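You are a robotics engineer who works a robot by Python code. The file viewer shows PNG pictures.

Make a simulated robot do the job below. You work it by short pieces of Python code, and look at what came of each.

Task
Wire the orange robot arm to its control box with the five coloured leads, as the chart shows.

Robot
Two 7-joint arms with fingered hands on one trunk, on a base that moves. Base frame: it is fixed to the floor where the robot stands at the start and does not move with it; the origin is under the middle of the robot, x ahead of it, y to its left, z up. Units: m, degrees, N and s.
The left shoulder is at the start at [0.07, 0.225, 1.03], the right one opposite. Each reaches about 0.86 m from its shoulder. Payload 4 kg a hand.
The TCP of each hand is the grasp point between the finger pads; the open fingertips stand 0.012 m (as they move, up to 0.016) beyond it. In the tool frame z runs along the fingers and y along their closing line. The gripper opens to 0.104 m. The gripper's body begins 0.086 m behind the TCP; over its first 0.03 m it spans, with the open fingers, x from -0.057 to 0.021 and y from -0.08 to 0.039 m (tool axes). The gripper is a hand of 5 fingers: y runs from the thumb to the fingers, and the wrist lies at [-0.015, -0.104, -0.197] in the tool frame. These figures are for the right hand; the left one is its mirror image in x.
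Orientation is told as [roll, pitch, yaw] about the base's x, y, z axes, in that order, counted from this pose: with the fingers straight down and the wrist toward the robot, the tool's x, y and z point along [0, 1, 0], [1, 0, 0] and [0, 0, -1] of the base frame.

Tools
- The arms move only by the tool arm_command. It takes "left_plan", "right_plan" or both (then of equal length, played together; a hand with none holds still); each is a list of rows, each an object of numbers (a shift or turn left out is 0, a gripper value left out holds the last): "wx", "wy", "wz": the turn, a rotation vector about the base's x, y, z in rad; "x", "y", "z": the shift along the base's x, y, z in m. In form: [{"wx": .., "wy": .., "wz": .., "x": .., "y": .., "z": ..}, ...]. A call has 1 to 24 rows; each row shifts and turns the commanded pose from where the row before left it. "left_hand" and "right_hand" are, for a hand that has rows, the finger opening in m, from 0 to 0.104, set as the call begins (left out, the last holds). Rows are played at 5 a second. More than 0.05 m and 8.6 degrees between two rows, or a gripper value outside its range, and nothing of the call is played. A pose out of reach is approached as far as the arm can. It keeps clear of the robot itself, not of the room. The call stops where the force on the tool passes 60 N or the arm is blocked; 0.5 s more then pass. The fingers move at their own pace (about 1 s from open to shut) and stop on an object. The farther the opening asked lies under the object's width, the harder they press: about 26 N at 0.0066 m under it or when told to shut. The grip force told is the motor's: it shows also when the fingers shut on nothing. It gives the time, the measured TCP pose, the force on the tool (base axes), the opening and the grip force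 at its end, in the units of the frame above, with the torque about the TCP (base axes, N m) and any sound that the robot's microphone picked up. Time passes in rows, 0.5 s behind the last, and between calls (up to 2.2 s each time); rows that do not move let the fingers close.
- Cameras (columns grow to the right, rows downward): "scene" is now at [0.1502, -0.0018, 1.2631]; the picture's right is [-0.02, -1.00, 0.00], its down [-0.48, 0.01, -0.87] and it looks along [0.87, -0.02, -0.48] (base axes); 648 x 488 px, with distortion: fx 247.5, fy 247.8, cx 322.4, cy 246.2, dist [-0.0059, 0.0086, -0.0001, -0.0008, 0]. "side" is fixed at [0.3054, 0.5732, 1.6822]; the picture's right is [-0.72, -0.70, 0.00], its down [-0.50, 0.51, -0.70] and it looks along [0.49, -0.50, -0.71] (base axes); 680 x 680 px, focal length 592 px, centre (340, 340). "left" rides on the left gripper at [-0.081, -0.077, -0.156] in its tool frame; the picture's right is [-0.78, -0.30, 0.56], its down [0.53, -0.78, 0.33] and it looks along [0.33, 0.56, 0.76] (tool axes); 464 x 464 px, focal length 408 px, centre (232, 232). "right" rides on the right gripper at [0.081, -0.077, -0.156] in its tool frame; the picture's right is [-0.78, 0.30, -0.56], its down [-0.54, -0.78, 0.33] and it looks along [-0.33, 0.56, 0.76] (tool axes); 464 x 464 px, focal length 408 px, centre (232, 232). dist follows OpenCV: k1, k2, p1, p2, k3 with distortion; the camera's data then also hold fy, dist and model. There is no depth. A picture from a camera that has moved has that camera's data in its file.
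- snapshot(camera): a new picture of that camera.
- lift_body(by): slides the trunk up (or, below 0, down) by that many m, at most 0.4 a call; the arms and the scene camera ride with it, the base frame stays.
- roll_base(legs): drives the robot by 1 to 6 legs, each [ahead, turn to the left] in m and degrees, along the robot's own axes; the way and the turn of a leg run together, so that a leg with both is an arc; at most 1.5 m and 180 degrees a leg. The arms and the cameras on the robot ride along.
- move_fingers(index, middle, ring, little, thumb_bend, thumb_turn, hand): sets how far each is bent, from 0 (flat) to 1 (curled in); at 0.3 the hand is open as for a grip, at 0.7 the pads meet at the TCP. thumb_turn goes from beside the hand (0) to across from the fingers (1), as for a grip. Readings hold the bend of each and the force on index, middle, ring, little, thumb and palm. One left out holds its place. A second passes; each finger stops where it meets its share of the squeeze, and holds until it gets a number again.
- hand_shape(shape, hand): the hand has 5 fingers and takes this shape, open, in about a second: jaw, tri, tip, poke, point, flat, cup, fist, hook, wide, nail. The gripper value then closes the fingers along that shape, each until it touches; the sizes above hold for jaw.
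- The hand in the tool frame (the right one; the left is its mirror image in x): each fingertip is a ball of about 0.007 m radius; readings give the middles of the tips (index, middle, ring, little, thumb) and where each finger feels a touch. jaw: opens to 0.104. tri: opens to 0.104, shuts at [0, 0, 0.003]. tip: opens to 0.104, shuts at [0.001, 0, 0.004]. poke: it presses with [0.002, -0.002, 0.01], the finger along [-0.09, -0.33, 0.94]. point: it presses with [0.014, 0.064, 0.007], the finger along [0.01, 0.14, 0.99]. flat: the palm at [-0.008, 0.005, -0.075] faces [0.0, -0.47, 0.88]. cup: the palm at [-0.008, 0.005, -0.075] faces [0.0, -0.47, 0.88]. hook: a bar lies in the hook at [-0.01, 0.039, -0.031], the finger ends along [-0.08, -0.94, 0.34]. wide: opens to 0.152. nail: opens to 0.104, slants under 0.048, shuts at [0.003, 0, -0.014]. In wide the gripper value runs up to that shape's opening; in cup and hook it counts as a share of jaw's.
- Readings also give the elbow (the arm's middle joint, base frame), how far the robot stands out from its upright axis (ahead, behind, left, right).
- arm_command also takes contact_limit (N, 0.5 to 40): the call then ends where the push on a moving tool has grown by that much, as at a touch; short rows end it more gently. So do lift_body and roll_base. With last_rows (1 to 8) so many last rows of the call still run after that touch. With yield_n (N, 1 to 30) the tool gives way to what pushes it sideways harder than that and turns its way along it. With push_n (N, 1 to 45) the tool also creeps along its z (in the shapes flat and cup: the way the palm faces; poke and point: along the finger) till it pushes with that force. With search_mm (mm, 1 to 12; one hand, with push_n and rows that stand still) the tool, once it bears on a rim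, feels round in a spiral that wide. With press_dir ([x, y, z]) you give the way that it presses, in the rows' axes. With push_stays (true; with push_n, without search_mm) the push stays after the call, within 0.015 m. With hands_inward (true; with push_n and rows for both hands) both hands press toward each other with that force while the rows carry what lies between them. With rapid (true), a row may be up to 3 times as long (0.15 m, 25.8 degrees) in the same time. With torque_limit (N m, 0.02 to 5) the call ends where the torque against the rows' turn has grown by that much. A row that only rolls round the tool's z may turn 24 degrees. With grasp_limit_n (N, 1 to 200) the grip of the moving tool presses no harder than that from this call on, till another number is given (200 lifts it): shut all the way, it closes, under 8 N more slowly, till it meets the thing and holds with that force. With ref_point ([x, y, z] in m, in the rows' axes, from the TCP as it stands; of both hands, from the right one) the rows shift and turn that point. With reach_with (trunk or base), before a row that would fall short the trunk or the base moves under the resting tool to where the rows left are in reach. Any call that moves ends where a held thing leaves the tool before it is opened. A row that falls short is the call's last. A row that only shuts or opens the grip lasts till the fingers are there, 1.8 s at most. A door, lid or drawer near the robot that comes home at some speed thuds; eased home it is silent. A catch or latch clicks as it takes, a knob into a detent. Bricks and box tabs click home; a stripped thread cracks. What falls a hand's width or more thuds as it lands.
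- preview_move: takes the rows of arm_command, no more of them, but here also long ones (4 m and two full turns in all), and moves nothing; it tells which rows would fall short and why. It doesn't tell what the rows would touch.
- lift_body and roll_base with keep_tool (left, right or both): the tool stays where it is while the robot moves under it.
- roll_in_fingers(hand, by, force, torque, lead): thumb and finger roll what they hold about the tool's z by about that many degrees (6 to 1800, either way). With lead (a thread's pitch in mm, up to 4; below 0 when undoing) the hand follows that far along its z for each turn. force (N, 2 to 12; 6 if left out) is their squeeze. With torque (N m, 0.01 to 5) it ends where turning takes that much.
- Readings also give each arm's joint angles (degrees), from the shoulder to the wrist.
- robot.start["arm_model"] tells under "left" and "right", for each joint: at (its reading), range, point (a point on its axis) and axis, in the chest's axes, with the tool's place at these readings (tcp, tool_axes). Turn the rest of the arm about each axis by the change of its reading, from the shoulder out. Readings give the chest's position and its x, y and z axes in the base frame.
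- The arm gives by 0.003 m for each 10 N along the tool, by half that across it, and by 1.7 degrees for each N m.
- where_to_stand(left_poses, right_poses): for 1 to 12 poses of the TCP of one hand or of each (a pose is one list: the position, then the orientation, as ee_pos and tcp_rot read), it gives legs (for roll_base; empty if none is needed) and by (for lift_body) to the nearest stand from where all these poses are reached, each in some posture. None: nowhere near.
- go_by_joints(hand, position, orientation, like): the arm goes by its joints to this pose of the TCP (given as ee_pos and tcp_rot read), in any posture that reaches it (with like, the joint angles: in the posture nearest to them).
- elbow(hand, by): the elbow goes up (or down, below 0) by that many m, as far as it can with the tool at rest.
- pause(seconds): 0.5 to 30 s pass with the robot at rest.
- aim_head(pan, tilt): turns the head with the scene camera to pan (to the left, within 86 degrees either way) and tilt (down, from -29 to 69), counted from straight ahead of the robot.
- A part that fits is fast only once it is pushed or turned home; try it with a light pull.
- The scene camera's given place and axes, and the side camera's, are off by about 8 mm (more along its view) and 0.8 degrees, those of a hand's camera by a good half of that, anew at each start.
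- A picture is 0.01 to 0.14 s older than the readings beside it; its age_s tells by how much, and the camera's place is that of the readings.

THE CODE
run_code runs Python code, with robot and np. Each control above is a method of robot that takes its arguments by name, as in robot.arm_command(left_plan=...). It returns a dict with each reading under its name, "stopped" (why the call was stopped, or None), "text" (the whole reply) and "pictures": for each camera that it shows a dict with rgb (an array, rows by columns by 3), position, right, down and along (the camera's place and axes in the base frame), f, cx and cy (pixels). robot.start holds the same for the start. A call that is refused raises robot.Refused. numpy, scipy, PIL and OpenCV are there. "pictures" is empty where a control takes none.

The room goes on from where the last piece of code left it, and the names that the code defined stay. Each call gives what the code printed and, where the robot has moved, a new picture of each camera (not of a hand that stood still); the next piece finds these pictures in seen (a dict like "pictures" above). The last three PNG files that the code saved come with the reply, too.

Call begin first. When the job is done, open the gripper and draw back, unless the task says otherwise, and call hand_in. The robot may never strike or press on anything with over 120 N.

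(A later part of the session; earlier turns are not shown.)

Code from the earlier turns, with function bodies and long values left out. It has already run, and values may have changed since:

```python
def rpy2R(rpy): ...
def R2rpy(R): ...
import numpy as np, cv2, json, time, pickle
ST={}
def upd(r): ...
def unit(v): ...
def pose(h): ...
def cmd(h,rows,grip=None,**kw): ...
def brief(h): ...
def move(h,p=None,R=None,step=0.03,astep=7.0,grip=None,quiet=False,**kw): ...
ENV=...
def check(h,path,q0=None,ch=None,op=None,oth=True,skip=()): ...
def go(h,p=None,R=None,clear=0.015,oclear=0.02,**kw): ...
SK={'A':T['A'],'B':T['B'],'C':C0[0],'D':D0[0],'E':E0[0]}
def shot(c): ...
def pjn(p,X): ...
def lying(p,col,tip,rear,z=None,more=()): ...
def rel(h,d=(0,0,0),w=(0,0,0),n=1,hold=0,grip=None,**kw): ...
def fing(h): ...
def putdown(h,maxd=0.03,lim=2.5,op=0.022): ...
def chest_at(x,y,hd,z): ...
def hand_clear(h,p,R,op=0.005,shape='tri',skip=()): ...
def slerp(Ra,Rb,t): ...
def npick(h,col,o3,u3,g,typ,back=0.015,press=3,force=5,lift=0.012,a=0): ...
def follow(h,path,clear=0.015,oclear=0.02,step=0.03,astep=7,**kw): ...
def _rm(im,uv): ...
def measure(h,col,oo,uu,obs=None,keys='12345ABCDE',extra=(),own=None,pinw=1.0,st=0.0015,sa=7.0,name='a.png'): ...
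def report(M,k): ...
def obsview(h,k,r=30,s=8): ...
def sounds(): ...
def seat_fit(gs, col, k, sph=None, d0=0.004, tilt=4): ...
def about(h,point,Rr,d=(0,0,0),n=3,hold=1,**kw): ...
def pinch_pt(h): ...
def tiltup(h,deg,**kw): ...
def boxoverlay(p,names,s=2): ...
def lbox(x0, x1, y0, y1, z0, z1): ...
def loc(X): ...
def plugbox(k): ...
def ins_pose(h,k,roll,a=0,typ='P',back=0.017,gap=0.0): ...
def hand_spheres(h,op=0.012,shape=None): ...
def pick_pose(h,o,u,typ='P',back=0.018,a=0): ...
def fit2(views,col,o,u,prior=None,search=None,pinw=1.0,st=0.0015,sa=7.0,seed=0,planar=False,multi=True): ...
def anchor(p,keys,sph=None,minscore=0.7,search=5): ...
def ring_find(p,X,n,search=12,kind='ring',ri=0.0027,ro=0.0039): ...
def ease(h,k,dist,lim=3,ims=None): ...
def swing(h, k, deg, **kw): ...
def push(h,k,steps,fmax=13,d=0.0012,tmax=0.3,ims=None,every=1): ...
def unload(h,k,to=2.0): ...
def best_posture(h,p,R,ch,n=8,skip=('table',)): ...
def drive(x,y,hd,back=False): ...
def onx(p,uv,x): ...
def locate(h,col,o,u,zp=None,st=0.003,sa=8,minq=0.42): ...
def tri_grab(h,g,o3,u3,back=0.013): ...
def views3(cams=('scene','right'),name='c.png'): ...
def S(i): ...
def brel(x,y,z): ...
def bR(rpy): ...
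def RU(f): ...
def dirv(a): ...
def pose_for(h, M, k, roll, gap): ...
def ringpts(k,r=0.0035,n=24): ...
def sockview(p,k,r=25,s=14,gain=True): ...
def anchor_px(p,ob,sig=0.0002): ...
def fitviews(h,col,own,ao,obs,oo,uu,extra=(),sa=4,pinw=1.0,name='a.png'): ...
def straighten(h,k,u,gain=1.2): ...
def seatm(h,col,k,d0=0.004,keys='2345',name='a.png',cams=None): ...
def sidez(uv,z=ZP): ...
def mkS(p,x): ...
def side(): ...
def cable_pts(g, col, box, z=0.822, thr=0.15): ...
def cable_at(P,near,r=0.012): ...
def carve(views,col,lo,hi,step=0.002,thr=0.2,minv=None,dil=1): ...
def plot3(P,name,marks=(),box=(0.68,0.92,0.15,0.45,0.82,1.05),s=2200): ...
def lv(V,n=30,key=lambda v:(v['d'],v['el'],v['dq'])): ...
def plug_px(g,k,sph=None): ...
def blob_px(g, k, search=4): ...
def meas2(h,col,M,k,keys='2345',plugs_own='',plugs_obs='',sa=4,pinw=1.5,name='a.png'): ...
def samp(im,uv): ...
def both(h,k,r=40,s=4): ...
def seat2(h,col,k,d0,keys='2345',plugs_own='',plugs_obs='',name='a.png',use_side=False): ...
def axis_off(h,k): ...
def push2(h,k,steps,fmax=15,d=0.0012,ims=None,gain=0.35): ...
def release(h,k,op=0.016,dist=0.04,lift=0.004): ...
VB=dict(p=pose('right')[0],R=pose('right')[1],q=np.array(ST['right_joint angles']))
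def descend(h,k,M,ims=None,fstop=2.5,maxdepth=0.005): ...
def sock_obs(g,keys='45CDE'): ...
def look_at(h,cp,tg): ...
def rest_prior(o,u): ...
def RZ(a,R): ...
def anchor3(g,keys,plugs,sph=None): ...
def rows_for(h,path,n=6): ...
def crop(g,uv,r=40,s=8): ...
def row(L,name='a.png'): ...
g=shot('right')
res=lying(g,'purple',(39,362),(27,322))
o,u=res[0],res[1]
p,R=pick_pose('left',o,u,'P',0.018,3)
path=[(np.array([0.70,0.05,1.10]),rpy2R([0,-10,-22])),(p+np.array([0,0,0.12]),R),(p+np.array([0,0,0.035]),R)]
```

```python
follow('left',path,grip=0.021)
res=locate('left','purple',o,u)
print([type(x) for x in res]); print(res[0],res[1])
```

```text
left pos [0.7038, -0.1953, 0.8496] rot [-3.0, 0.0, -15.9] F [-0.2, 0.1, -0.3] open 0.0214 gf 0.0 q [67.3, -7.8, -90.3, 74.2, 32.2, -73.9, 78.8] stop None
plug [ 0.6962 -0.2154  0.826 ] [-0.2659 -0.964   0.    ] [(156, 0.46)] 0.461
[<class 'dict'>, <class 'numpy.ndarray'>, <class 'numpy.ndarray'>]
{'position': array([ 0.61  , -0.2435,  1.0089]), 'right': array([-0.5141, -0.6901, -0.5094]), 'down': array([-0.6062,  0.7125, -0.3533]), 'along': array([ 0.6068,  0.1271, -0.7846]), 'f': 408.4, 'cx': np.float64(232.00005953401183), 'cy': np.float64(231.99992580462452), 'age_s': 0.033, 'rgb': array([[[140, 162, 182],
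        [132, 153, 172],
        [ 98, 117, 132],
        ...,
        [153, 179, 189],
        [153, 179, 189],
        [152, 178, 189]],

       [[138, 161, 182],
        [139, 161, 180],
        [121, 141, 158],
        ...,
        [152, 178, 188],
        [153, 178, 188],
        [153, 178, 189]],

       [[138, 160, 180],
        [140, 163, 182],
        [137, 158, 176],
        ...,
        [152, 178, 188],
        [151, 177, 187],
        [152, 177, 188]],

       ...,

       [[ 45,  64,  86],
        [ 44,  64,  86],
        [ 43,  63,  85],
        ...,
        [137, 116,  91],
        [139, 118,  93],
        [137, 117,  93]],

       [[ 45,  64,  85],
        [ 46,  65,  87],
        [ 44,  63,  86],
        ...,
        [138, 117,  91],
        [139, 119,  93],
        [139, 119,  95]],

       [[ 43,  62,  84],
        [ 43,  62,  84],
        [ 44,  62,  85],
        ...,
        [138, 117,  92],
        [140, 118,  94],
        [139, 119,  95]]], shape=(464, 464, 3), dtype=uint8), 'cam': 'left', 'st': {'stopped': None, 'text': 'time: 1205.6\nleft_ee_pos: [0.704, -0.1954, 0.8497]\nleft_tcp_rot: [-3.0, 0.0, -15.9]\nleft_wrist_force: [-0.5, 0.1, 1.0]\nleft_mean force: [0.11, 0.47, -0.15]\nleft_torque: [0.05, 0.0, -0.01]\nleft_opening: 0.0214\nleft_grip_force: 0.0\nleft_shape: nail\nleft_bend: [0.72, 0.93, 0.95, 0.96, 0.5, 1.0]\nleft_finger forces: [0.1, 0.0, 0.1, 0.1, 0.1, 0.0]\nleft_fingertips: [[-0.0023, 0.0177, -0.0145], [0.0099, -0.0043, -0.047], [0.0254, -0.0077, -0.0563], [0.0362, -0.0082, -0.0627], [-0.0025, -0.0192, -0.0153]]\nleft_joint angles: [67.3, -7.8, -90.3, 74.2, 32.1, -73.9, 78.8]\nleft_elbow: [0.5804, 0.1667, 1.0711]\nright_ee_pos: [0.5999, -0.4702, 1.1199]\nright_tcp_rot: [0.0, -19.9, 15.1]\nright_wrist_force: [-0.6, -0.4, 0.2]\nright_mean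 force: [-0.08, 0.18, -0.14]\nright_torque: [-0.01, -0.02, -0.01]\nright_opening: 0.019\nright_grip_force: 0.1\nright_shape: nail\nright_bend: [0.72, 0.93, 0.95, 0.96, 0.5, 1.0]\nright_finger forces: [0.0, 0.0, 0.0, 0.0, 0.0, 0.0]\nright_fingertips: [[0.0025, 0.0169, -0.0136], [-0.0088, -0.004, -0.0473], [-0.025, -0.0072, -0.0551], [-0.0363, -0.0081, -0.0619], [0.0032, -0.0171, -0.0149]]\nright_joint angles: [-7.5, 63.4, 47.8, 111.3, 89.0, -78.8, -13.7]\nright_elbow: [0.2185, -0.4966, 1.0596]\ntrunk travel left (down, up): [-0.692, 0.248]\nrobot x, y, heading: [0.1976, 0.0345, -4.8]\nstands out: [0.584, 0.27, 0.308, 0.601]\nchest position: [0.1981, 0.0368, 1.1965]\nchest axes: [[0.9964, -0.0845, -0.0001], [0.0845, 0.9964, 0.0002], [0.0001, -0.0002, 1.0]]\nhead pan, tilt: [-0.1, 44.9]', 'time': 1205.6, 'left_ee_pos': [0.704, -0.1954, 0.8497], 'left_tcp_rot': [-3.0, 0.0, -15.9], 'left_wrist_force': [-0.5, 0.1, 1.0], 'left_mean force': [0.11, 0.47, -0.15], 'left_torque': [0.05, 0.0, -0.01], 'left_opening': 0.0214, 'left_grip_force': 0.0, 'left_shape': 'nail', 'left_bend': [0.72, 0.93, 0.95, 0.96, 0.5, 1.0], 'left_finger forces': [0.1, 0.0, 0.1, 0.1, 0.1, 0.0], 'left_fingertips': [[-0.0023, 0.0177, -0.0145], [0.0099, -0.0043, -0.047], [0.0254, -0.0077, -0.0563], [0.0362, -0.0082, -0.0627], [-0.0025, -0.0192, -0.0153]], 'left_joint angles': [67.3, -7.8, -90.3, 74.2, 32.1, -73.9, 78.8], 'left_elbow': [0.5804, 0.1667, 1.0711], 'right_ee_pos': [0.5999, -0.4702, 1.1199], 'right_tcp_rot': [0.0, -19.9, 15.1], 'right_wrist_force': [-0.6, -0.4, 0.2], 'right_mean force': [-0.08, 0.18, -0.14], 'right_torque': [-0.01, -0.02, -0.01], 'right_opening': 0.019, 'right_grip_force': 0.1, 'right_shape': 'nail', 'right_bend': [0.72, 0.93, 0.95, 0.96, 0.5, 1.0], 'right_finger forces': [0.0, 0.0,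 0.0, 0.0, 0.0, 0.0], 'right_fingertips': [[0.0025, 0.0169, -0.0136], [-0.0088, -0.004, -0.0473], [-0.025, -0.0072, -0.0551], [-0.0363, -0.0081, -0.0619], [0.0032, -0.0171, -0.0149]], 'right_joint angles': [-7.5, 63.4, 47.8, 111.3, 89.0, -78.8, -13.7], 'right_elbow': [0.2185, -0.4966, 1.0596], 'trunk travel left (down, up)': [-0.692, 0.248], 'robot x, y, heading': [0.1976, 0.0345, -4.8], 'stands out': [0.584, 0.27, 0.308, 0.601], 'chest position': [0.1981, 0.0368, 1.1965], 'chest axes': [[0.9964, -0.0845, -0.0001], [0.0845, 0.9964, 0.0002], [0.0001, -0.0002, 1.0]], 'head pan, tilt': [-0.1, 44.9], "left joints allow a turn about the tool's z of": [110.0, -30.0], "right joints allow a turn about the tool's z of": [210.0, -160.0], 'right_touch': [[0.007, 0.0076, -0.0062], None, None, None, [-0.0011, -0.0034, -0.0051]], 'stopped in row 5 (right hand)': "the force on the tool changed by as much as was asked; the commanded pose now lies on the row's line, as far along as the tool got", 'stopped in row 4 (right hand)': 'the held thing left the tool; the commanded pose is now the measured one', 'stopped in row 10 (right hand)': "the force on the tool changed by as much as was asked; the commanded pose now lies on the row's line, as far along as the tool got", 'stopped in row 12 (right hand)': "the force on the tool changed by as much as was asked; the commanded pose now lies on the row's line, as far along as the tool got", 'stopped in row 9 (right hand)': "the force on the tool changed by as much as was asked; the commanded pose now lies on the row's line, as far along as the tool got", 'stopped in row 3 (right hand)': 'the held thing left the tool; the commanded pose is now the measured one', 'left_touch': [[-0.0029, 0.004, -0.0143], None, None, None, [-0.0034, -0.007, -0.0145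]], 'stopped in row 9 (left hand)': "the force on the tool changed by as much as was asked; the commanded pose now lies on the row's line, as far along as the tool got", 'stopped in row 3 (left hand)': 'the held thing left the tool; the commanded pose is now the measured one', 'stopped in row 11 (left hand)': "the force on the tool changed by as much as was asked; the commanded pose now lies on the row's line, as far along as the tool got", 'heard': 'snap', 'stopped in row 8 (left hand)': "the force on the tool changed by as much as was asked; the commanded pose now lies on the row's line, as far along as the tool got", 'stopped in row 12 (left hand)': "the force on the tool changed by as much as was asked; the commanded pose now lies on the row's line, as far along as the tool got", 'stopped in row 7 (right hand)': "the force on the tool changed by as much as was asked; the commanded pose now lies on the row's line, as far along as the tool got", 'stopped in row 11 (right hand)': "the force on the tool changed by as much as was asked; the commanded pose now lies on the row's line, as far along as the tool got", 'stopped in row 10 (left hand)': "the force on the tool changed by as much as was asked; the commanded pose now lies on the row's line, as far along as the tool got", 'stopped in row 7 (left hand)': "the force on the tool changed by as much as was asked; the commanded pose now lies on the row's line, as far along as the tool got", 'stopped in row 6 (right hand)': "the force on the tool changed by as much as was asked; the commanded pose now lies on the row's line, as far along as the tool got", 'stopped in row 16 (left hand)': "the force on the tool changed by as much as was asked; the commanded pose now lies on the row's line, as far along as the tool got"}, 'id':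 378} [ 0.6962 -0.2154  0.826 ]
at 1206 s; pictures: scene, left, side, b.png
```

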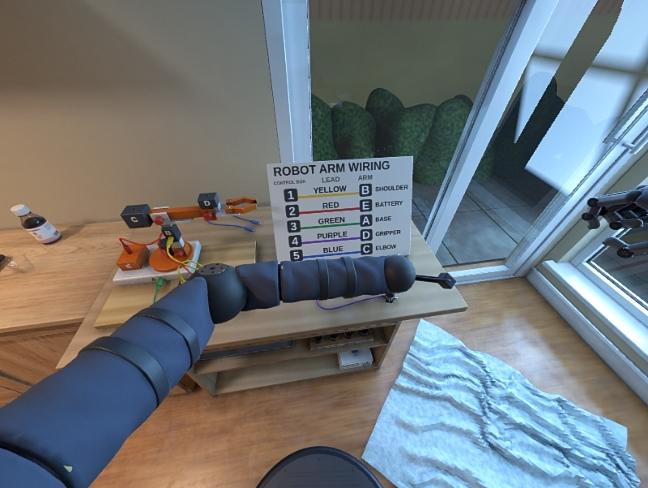

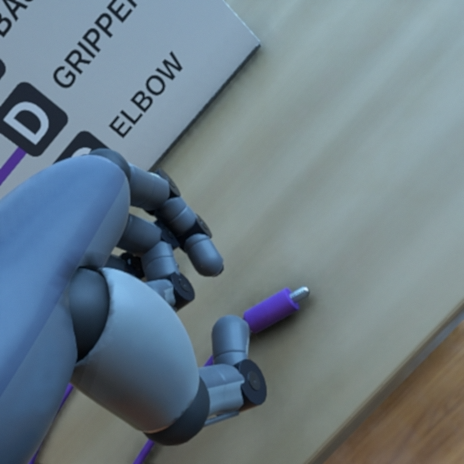

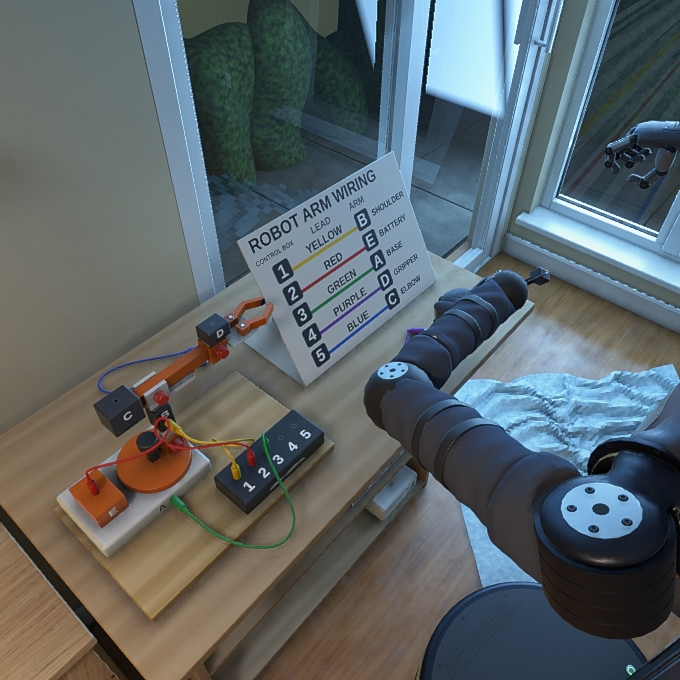

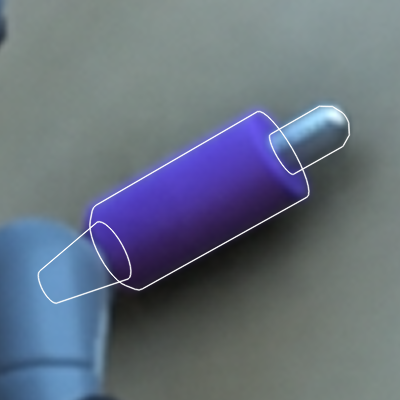

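```python
g,o,u=res
npick('left','purple',o,u,g,'P',back=0.018,a=3,lift=0.008)
for f in (9,14,18):
    cmd('left',[{}]*3,grip=0.0,grasp_limit_n=f); fing('left')
```

```text
left pos [0.7022, -0.1966, 0.8141] rot [-2.9, -0.5, -15.5] F [0.6, 0.5, 1.1] open 0.0212 gf 0.1 q [64.4, -8.7, -93.2, 70.6, 29.0, -70.4, 80.9] stop stopped in row 11 (left hand): the force on the tool changed by as much as was asked; the commanded pose now lies on the row's line, as far along as the tool got
  left open 0.0216 gf 0.2 ff [2.1, 0.1, 0.1, 0.0, 1.3, 0.0] F [-0.07, -0.13, 2.64] tips [-0.0032, 0.0178, -0.0142] [-0.0023, -0.0177, -0.0149] ['left_touch: [[-0.0055, 0.0133, -0.0063], -, -, -, [0.0011, -0.0201, -0.0085]]']
  left open 0.0074 gf 5.5 ff [6.2, 0.0, 0.0, 0.0, 4.0, 0.1] F [0.53, 0.19, 2.55] tips [-0.0039, 0.0087, -0.0141] [-0.0026, -0.0131, -0.015] ['left_touch: [[-0.0038, 0.0074, -0.0112], -, -, -, [-0.0018, -0.0072, -0.0141]]']
left pos [0.7031, -0.1968, 0.8186] rot [-2.9, -0.5, -15.5] F [0.2, -0.2, 0.6] open 0.0069 gf 5.5 q [64.8, -8.5, -92.6, 71.4, 29.4, -71.1, 80.6] stop None
  left open 0.0069 gf 5.5 ff [3.7, 0.1, 0.0, 0.0, 3.7, 0.1] F [0.53, 0.19, 2.55] tips [-0.0039, 0.0087, -0.0141] [-0.0021, -0.0129, -0.0148] ['left_touch: [[-0.0028, 0.0044, -0.0145], -, -, -, [-0.0024, -0.0069, -0.0146]]']
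  left open 0.0059 gf 9.1 ff [7.7, 0.0, 0.0, 0.0, 7.6, 0.0] F [-0.1, 0.32, -0.24] tips [-0.0039, 0.0087, -0.0141] [-0.0025, -0.0129, -0.0153] ['left_touch: [[-0.003, 0.0049, -0.0126], -, -, -, [-0.0032, -0.0065, -0.0134]]']
  left open 0.0058 gf 14.2 ff [12.0, 0.0, 0.0, 0.0, 11.7, 0.0] F [-0.19, 0.02, -0.11] tips [-0.0039, 0.0087, -0.0141] [-0.0021, -0.013, -0.0157] ['left_touch: [[-0.0024, 0.0046, -0.0135], -, -, -, [-0.0014, -0.0075, -0.0147]]']
  left open 0.005 gf 18.0 ff [16.8, 0.0, 0.1, 0.1, 15.9, 0.0] F [-0.06, 0.26, -0.22] tips [-0.0047, 0.0096, -0.013] [-0.0017, -0.0109, -0.0154] ['left_touch: [[-0.0029, 0.0032, -0.0117], -, -, -, [-0.0012, -0.0058, -0.0142]]']
at 1216 s; pictures: scene, left, side
```

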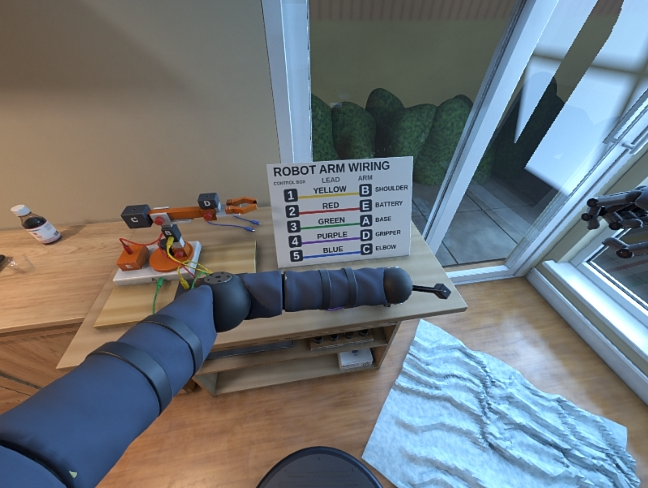

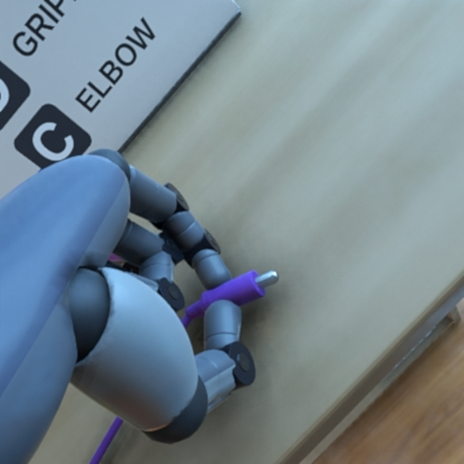

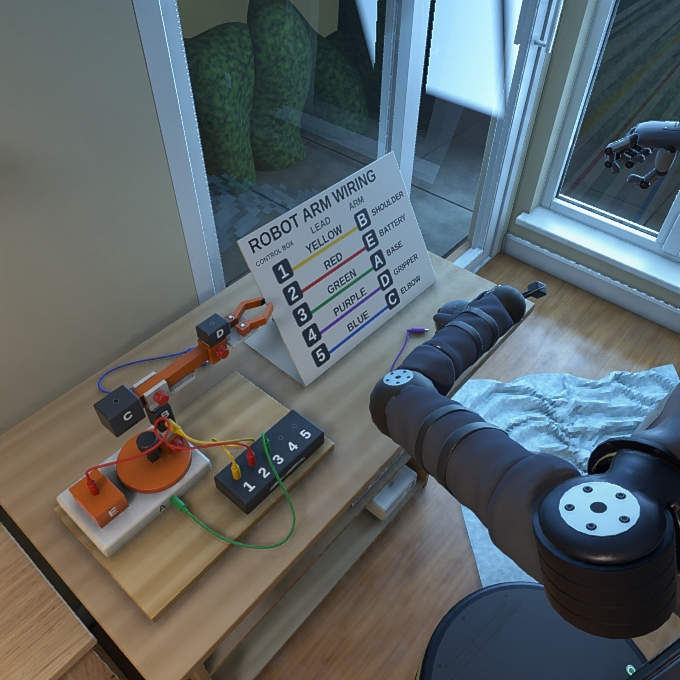

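```python
for i in range(3):
    cmd('left',[{}]*5); fing('left')
M=measure('left','purple',np.array([-0.021,-0.002,-0.013]),unit(np.array([-1,0,0.05])),obs=[],keys='')
print(type(M), list(M.keys()) if isinstance(M,dict) else len(M))
```

```text
left open 0.005 gf 18.4 ff [16.8, 0.1, 0.0, 0.0, 15.9, 0.0] F [-0.18, 0.03, 0.11] tips [-0.0047, 0.0096, -0.013] [-0.0017, -0.0109, -0.0154] ['left_touch: [[-0.0028, 0.0042, -0.012], -, -, -, [-0.0021, -0.0059, -0.0143]]']
  left open 0.005 gf 17.9 ff [16.4, 0.0, 0.0, 0.1, 15.5, 0.0] F [-0.18, 0.01, 0.06] tips [-0.0047, 0.0096, -0.013] [-0.0017, -0.0109, -0.0154] ['left_touch: [[-0.0034, 0.0039, -0.0121], -, -, -, [-0.0023, -0.0068, -0.014]]']
  left open 0.0048 gf 17.6 ff [15.4, 0.0, 0.0, 0.0, 14.9, 0.0] F [0.09, 0.21, -0.02] tips [-0.0038, 0.008, -0.0132] [-0.0037, -0.0108, -0.0163] ['left_touch: [[-0.003, 0.0039, -0.0121], -, -, -, [-0.0028, -0.0063, -0.0145]]']
   no anchor in left
plug world [ 0.6955 -0.2163  0.8315] [-0.2445 -0.9657 -0.0876] tip [ 0.6933 -0.225   0.8307] | tool [-0.0218 -0.0019 -0.0116] [-0.9903  0.0206  0.1375] [(157, 0.5)] 0.492 [[-0.0, 0.0]] [(np.float64(0.493), 0.7), (np.float64(0.492), 0.1), (np.float64(0.492), 0.2), (np.float64(0.491), 0.0), (np.float64(0.49), 0.1)]
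<class 'dict'> ['o', 'u', 'oo', 'uu', 't', 'R', 'views', 'tip', 'm']
at 1220 s; pictures: scene, side, a.png
```

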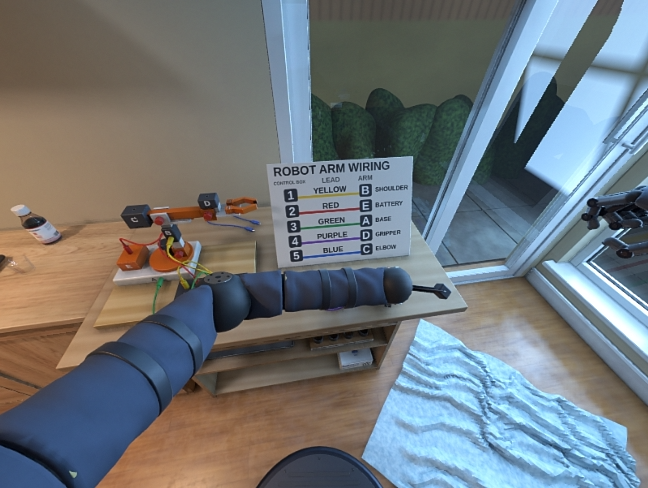

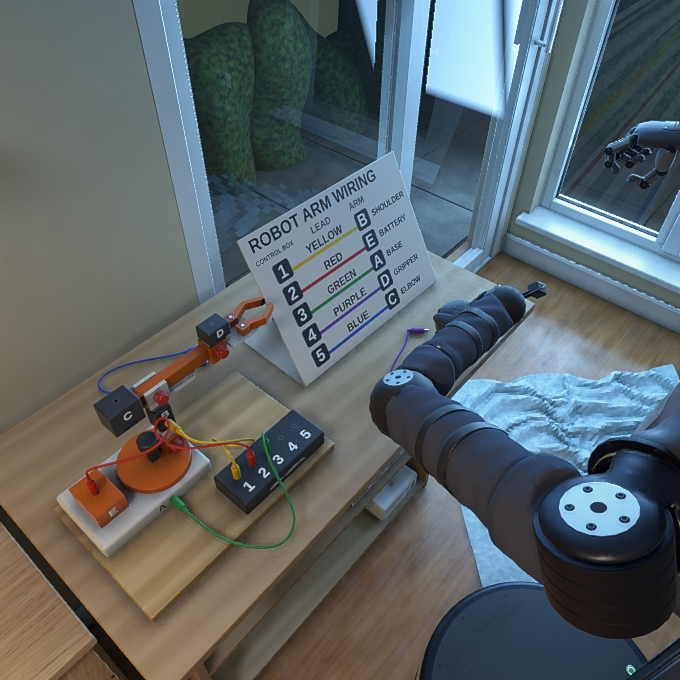

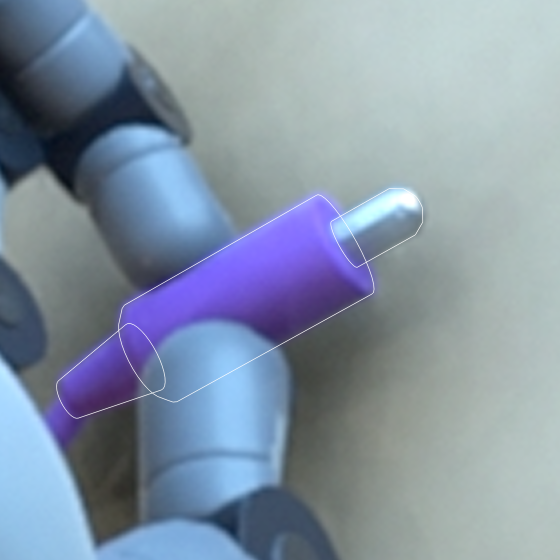

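```python
M['uu']=unit(np.array([-1,0.01,0.08]))
p,R=pose('left')
move('left',np.array([0.715,-0.16,0.87]),R,step=0.01,quiet=True)
move('left',np.array([0.73,-0.05,0.93]),rpy2R([0,0,-10]),step=0.012,quiet=True)
fing('left')
r=robot.roll_base(legs=[[-0.075,0]],keep_tool='left'); upd(r); print(ST['robot x, y, heading'],r['stopped'])
r=robot.lift_body(by=0.025,keep_tool='left'); upd(r); print(ST['chest position'],r['stopped'])
brief('left'); fing('left')
p4,R4=pose_for('left',M,'4',30,0.016); print(p4,R2rpy(R4),hand_clear('left',p4,R4,0.005,'nail'))
p,R=pose('left')
path=[(np.array([0.735,0.05,0.98]),slerp(R,R4,0.5)),(np.array([0.745,0.16,0.96]),R4),(p4+np.array([0,0,0.015]),R4),(p4,R4)]
print(check('left',path))
```

```text
left open 0.004 gf 17.8 ff [14.4, 0.1, 0.1, 0.0, 15.1, 0.1] F [0.32, 0.38, -0.2] tips [-0.004, 0.0074, -0.0139] [-0.0033, -0.0104, -0.0147] ['left_touch: [[-0.0028, 0.0039, -0.0111], -, -, -, [-0.0027, -0.0071, -0.0133]]']
[0.1218, 0.0395, -5.1] None
[0.1244, 0.0427, 1.2229] None
left pos [0.7326, -0.0508, 0.9271] rot [0.0, 0.2, -10.1] F [0.2, 0.4, -0.3] open 0.004 gf 18.6 q [73.2, 10.7, -83.9, 80.9, 39.2, -74.9, 68.7] stop None
  left open 0.004 gf 18.6 ff [14.5, 0.0, 0.1, 0.0, 15.2, 0.1] F [0.32, 0.38, -0.2] tips [-0.004, 0.0074, -0.0139] [-0.0033, -0.0104, -0.0147] ['left_touch: [[-0.0029, 0.004, -0.0115], -, -, -, [-0.0031, -0.0071, -0.0128]]']
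[0.7666 0.2404 0.9201] [ 85.4261   0.5711 -60.    ] (0.0049, 'p3:19')
{'ik': np.float64(0.0001), 'env': 0.0049, 'what': 'p3:19', 'other': 0.324, 'q': array([  86.,   37., -140.,  103.,  -30.,  -77.,   52.])}
at 1228 s; pictures: scene, right, left, side
```

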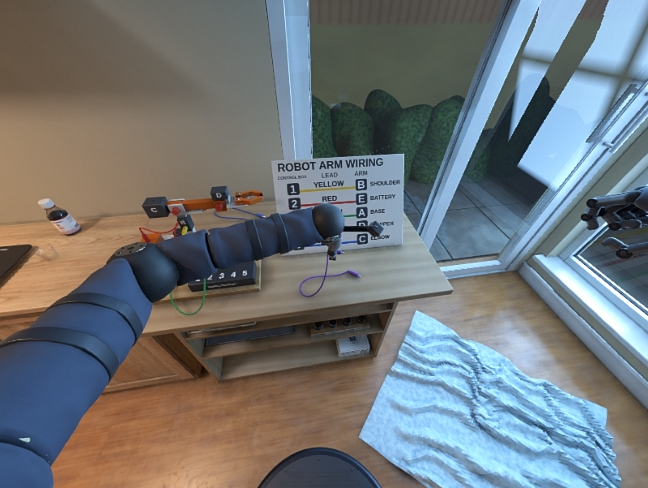

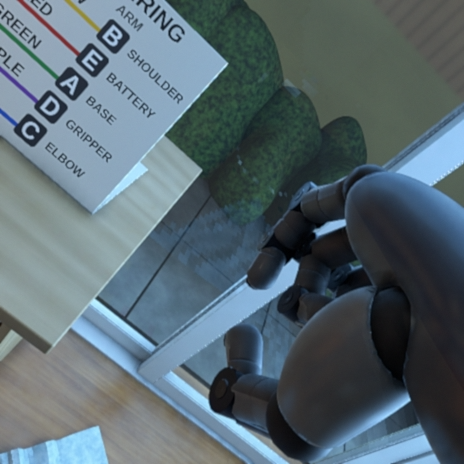

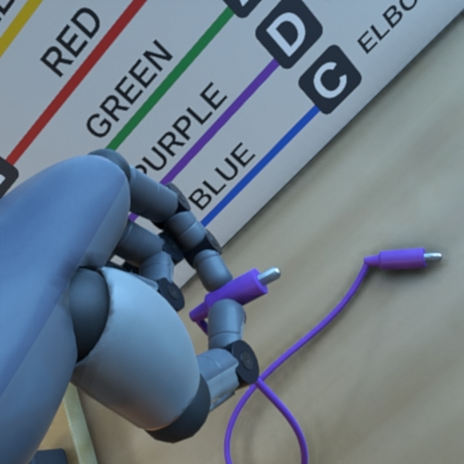

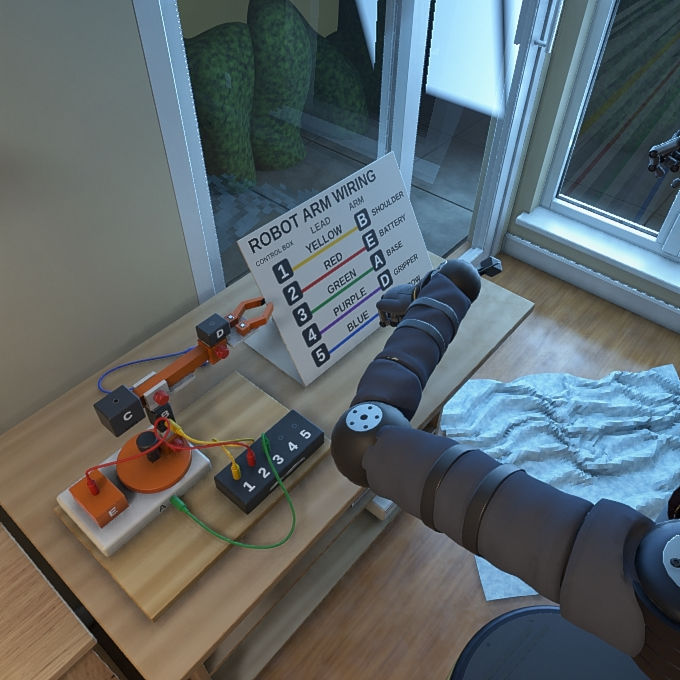

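```python
ch=chest_at(*ST['robot x, y, heading'],ST['chest position'][2])
for roll in (20,30,38,45,55):
    p4,R4=pose_for('left',M,'4',roll,0.016)
    p4b=p4-np.array([0,0,0.017])
    print(roll,hand_clear('left',p4,R4,0.005,'nail'),hand_clear('left',p4b,R4,0.005,'nail'),best_posture('left',p4,R4,ch,n=4)[:2])
print(VB['p'],R2rpy(VB['R']),VB.keys())
print(ENV['p3'])
```

```text
20 (0.0008, 'p3:18') (0.0008, 'p3:18') [(0.124, 'box:7', 33, [65, 53, -109, 102, 131, 53, -139]), (0.124, 'box:7', 33, [1, 10, -1, 102, 37, -19, -113])]
30 (0.0049, 'p3:19') (0.0049, 'p3:19') [(0.128, 'box:7', 25, [2, 2, -1, 103, 4, -18, -89]), (0.128, 'box:7', 23, [66, 48, -110, 103, 141, 65, -145])]
38 (0.0078, 'p3:19') (0.0078, 'p3:19') [(0.128, 'box:7', 18, [2, -5, 0, 102, -20, -19, -73]), (0.128, 'box:7', 16, [66, 44, -109, 102, 148, 75, -148])]
45 (0.0104, 'p3:19') (0.0104, 'p3:19') [(0.124, 'box:7', 14, [83, 32, -133, 100, -15, -88, 47]), (0.124, 'box:7', 13, [4, -10, 1, 100, -42, -20, -57])]
55 (0.0125, 'table:75') (0.0036, 'table:75') [(0.116, 'box:7', 15, [82, 26, -132, 95, -4, -95, 47]), (0.116, 'box:7', 11, [6, -12, -3, 95, -69, -30, -32])]
[0.7798 0.1447 0.9536] [-59.  -19.6 110.8] dict_keys(['p', 'R', 'q'])
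(array([0.7522, 0.2675, 0.8961]), array([0.006, 0.006, 0.022]), array([[ 0.9982, -0.0602,  0.    ],
       [ 0.0602,  0.9982,  0.    ],
       [ 0.    ,  0.    ,  1.    ]]))
at 1228 s; pictures: none, as the robot has not moved
```

```python
p4,R4=pose_for('left',M,'4',38,0.016)
p,R=pose('left')
path=[(np.array([0.745,0.05,0.975]),slerp(R,R4,0.5)),(np.array([0.755,0.15,0.96]),R4),(p4+np.array([0,0,0.025]),R4)]
c=check('left',path); print(c)
if c['ik']<0.003:
    for pp,R_ in path:
        move('left',pp,R_,step=0.01,astep=4,quiet=True); fing('left')
brief('left')
```

```text
{'ik': np.float64(0.0), 'env': 0.0221, 'what': 'p3:19', 'other': 0.323, 'q': array([  90.,   34., -139.,  106.,  -18.,  -84.,   49.])}
  left open 0.004 gf 18.2 ff [15.2, 0.1, 0.1, 0.0, 15.6, 0.1] F [0.32, 0.38, -0.2] tips [-0.004, 0.0074, -0.0139] [-0.0033, -0.0104, -0.0147] ['left_touch: [[-0.0018, 0.0036, -0.0115], -, -, -, [-0.0027, -0.0058, -0.0128]]']
  left open 0.0038 gf 17.9 ff [15.3, 0.0, 0.0, 0.0, 15.9, 0.0] F [0.32, 0.38, -0.2] tips [-0.0041, 0.0084, -0.0132] [-0.0033, -0.0104, -0.0147] ['left_touch: [[-0.0023, 0.0043, -0.0103], -, -, -, [-0.0019, -0.0076, -0.0125]]']
  left open 0.0038 gf 18.1 ff [15.4, 0.0, 0.0, 0.0, 15.7, 0.0] F [0.32, 0.38, -0.2] tips [-0.0041, 0.0084, -0.0132] [-0.0033, -0.0104, -0.0147] ['left_touch: [[-0.0023, 0.0038, -0.0112], -, -, -, [-0.0017, -0.0055, -0.0121]]']
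left pos [0.7663, 0.2408, 0.9443] rot [85.5, 0.7, -52.3] F [-0.3, 0.0, 0.1] open 0.0038 gf 18.1 q [78.8, 41.3, -122.7, 105.1, -25.3, -79.0, 37.4] stop None
at 1238 s; pictures: scene, left, side
```

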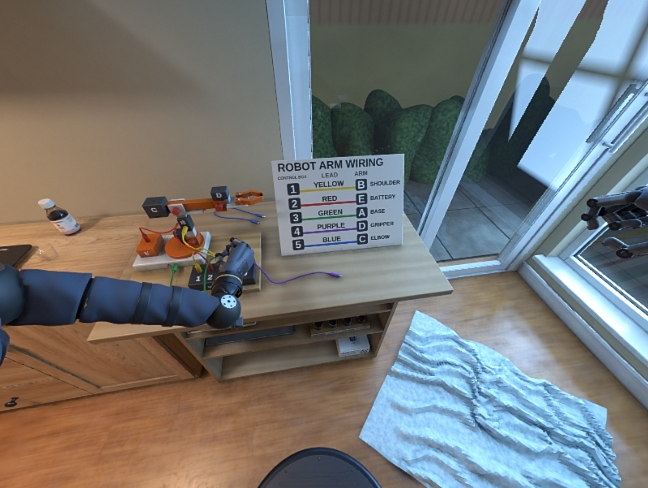

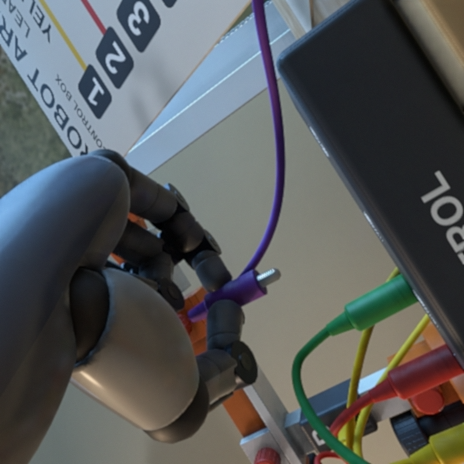

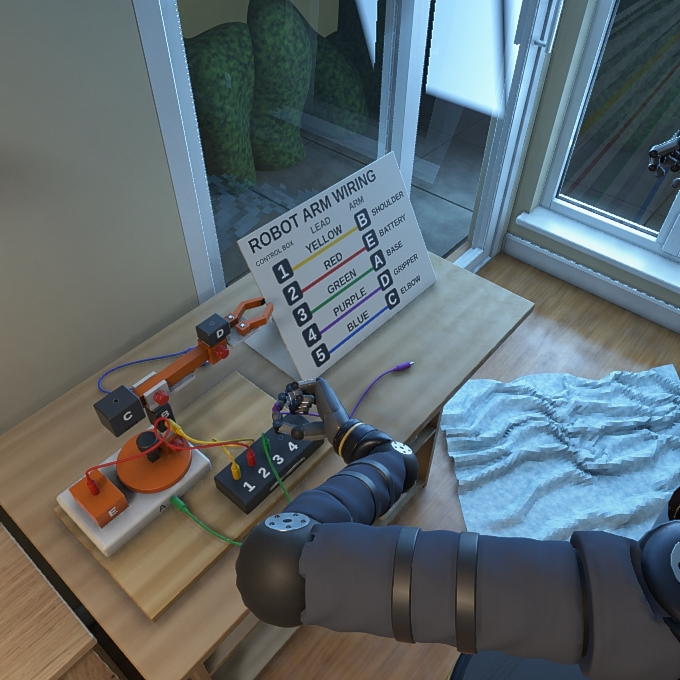

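```python
cmd('left',[{}]*1,grip=0.0,grasp_limit_n=13); fing('left')
pv=VB['p']+(SK['4']-SK['2'])+np.array([0.005,-0.005,0]); Rv=VB['R']
p,R=pose('right')
path=[(np.array([0.70,-0.22,1.08]),slerp(R,Rv,0.5)),(pv+np.array([-0.04,-0.08,0.06]),Rv),(pv,Rv)]
c=check('right',path); print(c, VB['q'])
```

```text
left open 0.0034 gf 14.5 ff [12.3, 0.0, 0.1, 0.0, 12.6, 0.0] F [0.04, 0.08, -0.08] tips [-0.0081, 0.0086, -0.0129] [-0.0015, -0.0111, -0.0153] ['left_touch: [[-0.0069, 0.0038, -0.0109], -, -, -, [-0.0057, -0.0062, -0.0097]]']
{'ik': np.float64(0.0002), 'env': 0.0866, 'what': 'grip:39', 'other': 0.056, 'q': array([  43.,    8.,  -38.,   68.,   95.,  -45., -120.])} [  77.6   12.  -106.8   66.2   35.5   17.8   -8.5]
at 1241 s; pictures: scene, side
```

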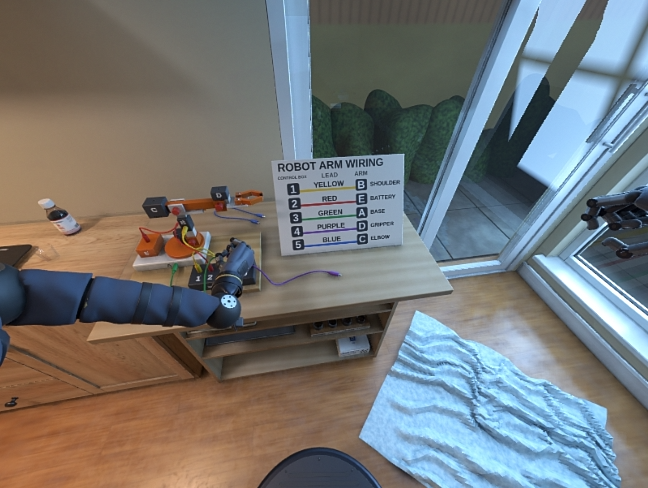

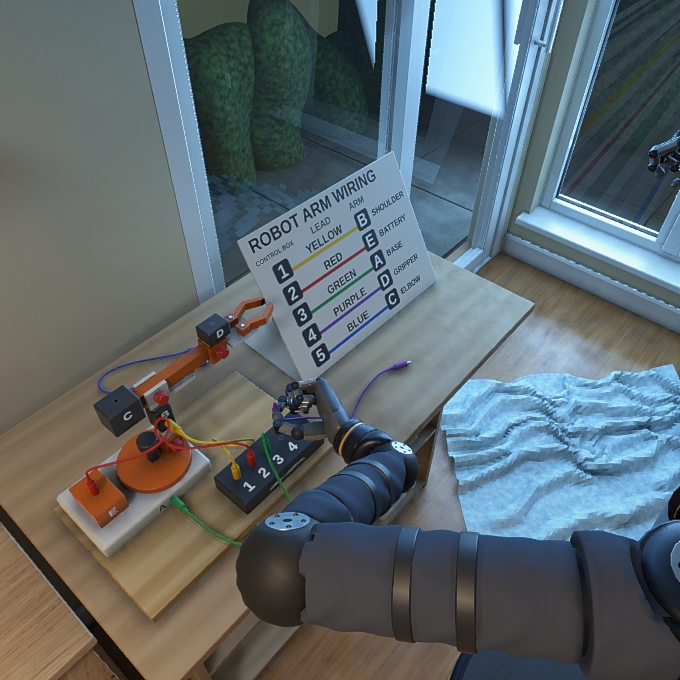

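```python
g=shot('left'); fing('left')
row([crop(g,(235,290),60,5)])
```

```text
left open 0.0034 gf 14.5 ff [12.3, 0.0, 0.1, 0.0, 12.6, 0.0] F [0.04, 0.08, -0.08] tips [-0.0081, 0.0086, -0.0129] [-0.0015, -0.0111, -0.0153] ['left_touch: [[-0.0069, 0.0038, -0.0109], -, -, -, [-0.0057, -0.0062, -0.0097]]']
at 1242 s; pictures: a.png
```

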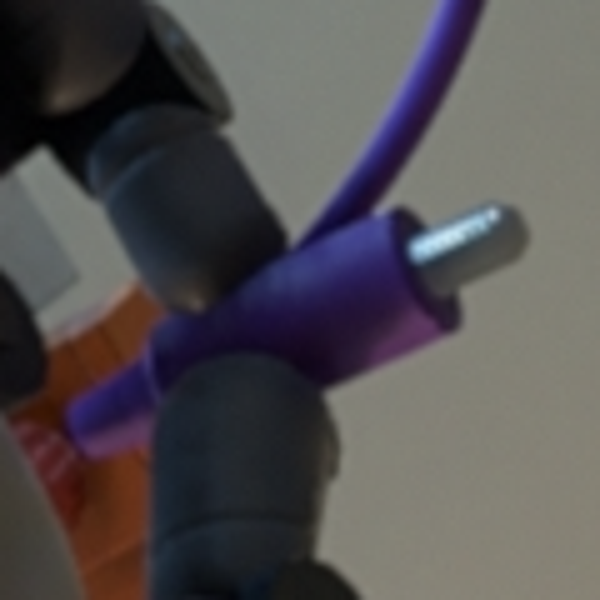

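```python
p,R=pose('left')
Rd=rpy2R([0,0,-10])
path=[(np.array([0.755,0.15,0.95]),R),(np.array([0.72,0.07,0.94]),slerp(R,Rd,0.6)),(np.array([0.70,0.02,0.86]),Rd),(np.array([0.70,0.0,0.835]),Rd)]
c=check('left',path,skip=('table','shelf')); print(c)
print([ (round(hand_clear('left',path[1][0]*(1-t)+path[2][0]*t,slerp(path[1][1],path[2][1],t),0.005,'nail')[0],3)) for t in (0,0.3,0.6,1)])
if c['ik']<0.003 and c['env']>0.015:
    for pp,R_ in path:
        move('left',pp,R_,step=0.02,astep=7,quiet=True); fing('left')
```

```text
{'ik': np.float64(0.0), 'env': 0.0555, 'what': 'p3:17', 'other': 0.326, 'q': array([ 55.,  18., -77.,  88.,  24., -73.,  67.])}
[0.121, 0.099, 0.077, 0.046]
  left open 0.0027 gf 13.2 ff [12.7, 0.0, 0.0, 0.0, 13.0, 0.0] F [0.04, 0.08, -0.08] tips [-0.0036, 0.0078, -0.0132] [-0.0015, -0.0111, -0.0153] ['left_touch: [[-0.0019, 0.0042, -0.0103], -, -, -, [-0.0007, -0.0059, -0.0114]]']
  left open 0.0027 gf 13.3 ff [13.0, 0.0, 0.0, 0.0, 13.1, 0.1] F [0.04, 0.08, -0.08] tips [-0.0036, 0.0078, -0.0132] [-0.0015, -0.0111, -0.0153] ['left_touch: [[-0.0019, 0.0044, -0.0101], -, -, -, [-0.0017, -0.0056, -0.0116]]']
  left open 0.0027 gf 13.5 ff [12.9, 0.0, 0.0, 0.0, 13.0, 0.1] F [0.04, 0.08, -0.08] tips [-0.0036, 0.0078, -0.0132] [-0.0015, -0.0111, -0.0153] ['left_touch: [[-0.0022, 0.0045, -0.0099], -, -, -, [-0.0018, -0.006, -0.0115]]']
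  left open 0.0027 gf 13.0 ff [12.8, 0.1, 0.1, 0.0, 13.1, 0.0] F [0.04, 0.08, -0.08] tips [-0.0036, 0.0078, -0.0132] [-0.0015, -0.0111, -0.0153] ['left_touch: [[-0.0019, 0.0037, -0.0103], -, -, -, [-0.0012, -0.0056, -0.011]]']
at 1248 s; pictures: scene, left, side
```

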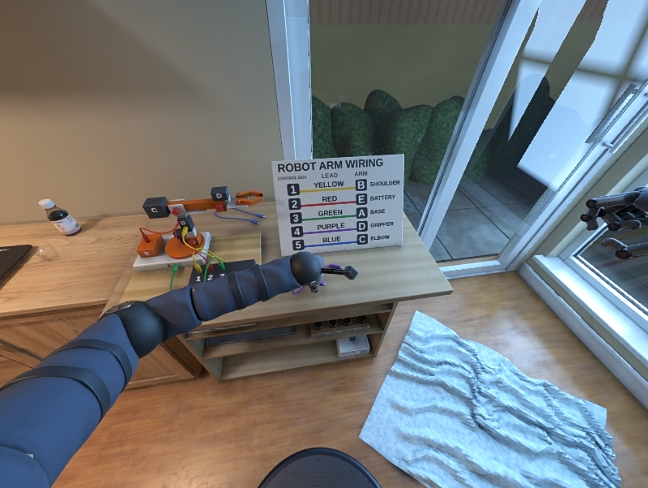

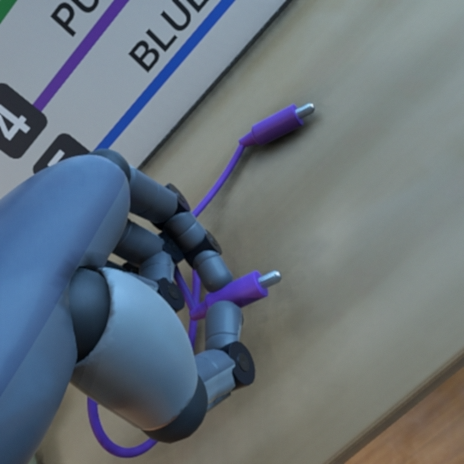

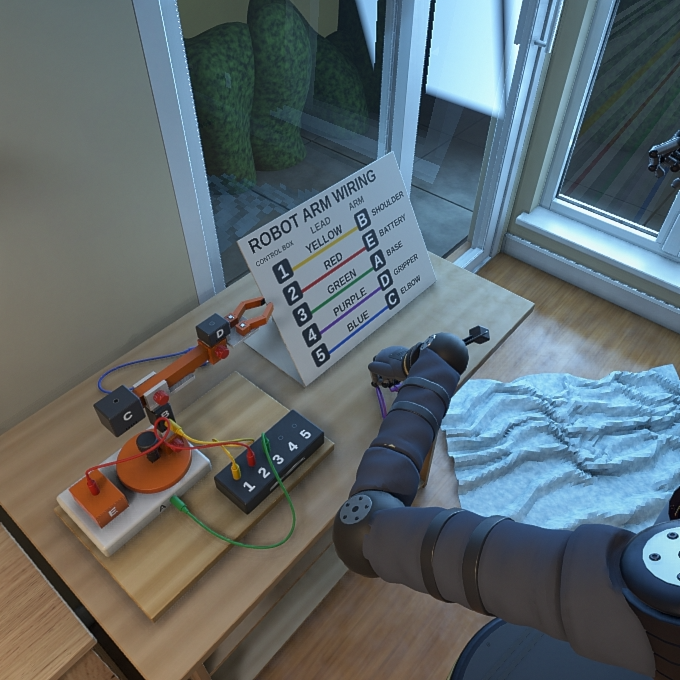

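```python
putdown('left')
rel('left',(0,0,0.012),n=3)
brief('left')
```

```text
left pos [0.7006, -0.0004, 0.8165] rot [0.2, -0.2, -10.2] F [0.5, 0.9, 1.2] open 0.0031 gf 13.0 q [54.2, 17.3, -78.2, 85.5, 22.2, -70.4, 67.0] stop stopped in row 18 (left hand): the force on the tool changed by as much as was asked; the commanded pose now lies on the row's line, as far along as the tool got
left pos [0.7018, -0.0011, 0.8294] rot [0.3, -0.2, -10.1] F [-0.4, 0.4, -0.2] open 0.0224 gf 0.1 q [54.9, 17.6, -77.5, 87.0, 23.0, -72.0, 66.6] stop None
at 1255 s; pictures: scene, left, side
```

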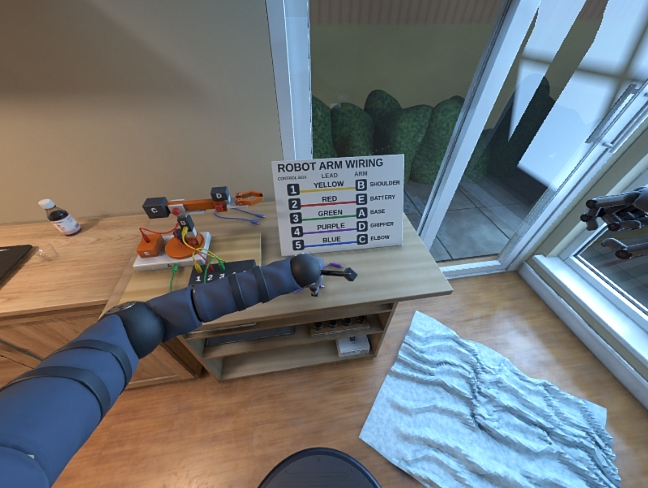

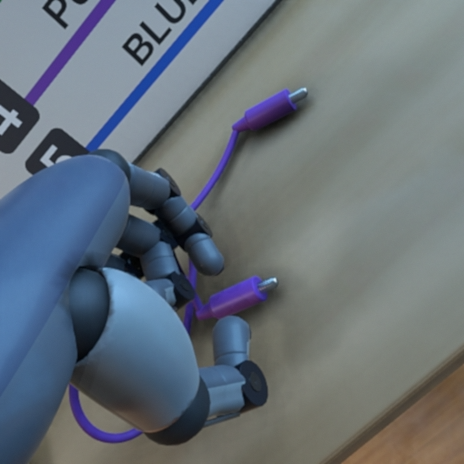

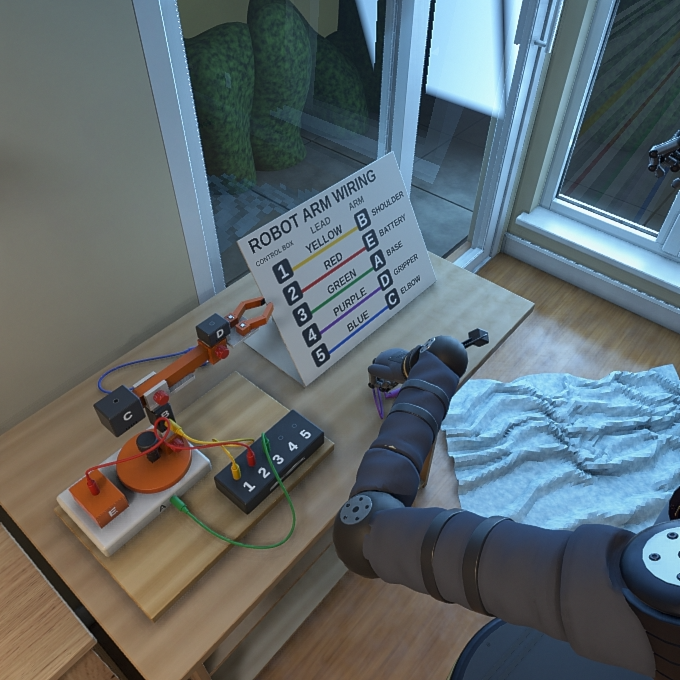

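```python
rel('left',(0,0,0.01),n=2)
g=shot('left')
o0,u0,_=lying(g,'purple',tuple(pjn(g,np.array([0.698,-0.031,0.826]))[0]) if False else (290,290),(225,318)) if False else (None,None,None)
t,R=pose('left')
o0=t+R@np.array([-0.021,-0.001,-0.011]); o0[2]=0.826; u0=R@np.array([-1,0,0.]); u0[2]=0; u0=unit(u0)
g,o,u=locate('left','purple',o0,u0)
print(o,u)
```

```text
plug [ 0.6985 -0.0148  0.826 ] [-0.3037 -0.9528  0.    ] [(148, 0.44)] 0.444
[ 0.6985 -0.0148  0.826 ] [-0.3037 -0.9528  0.    ]
at 1256 s; pictures: scene, left, side, b.png
```

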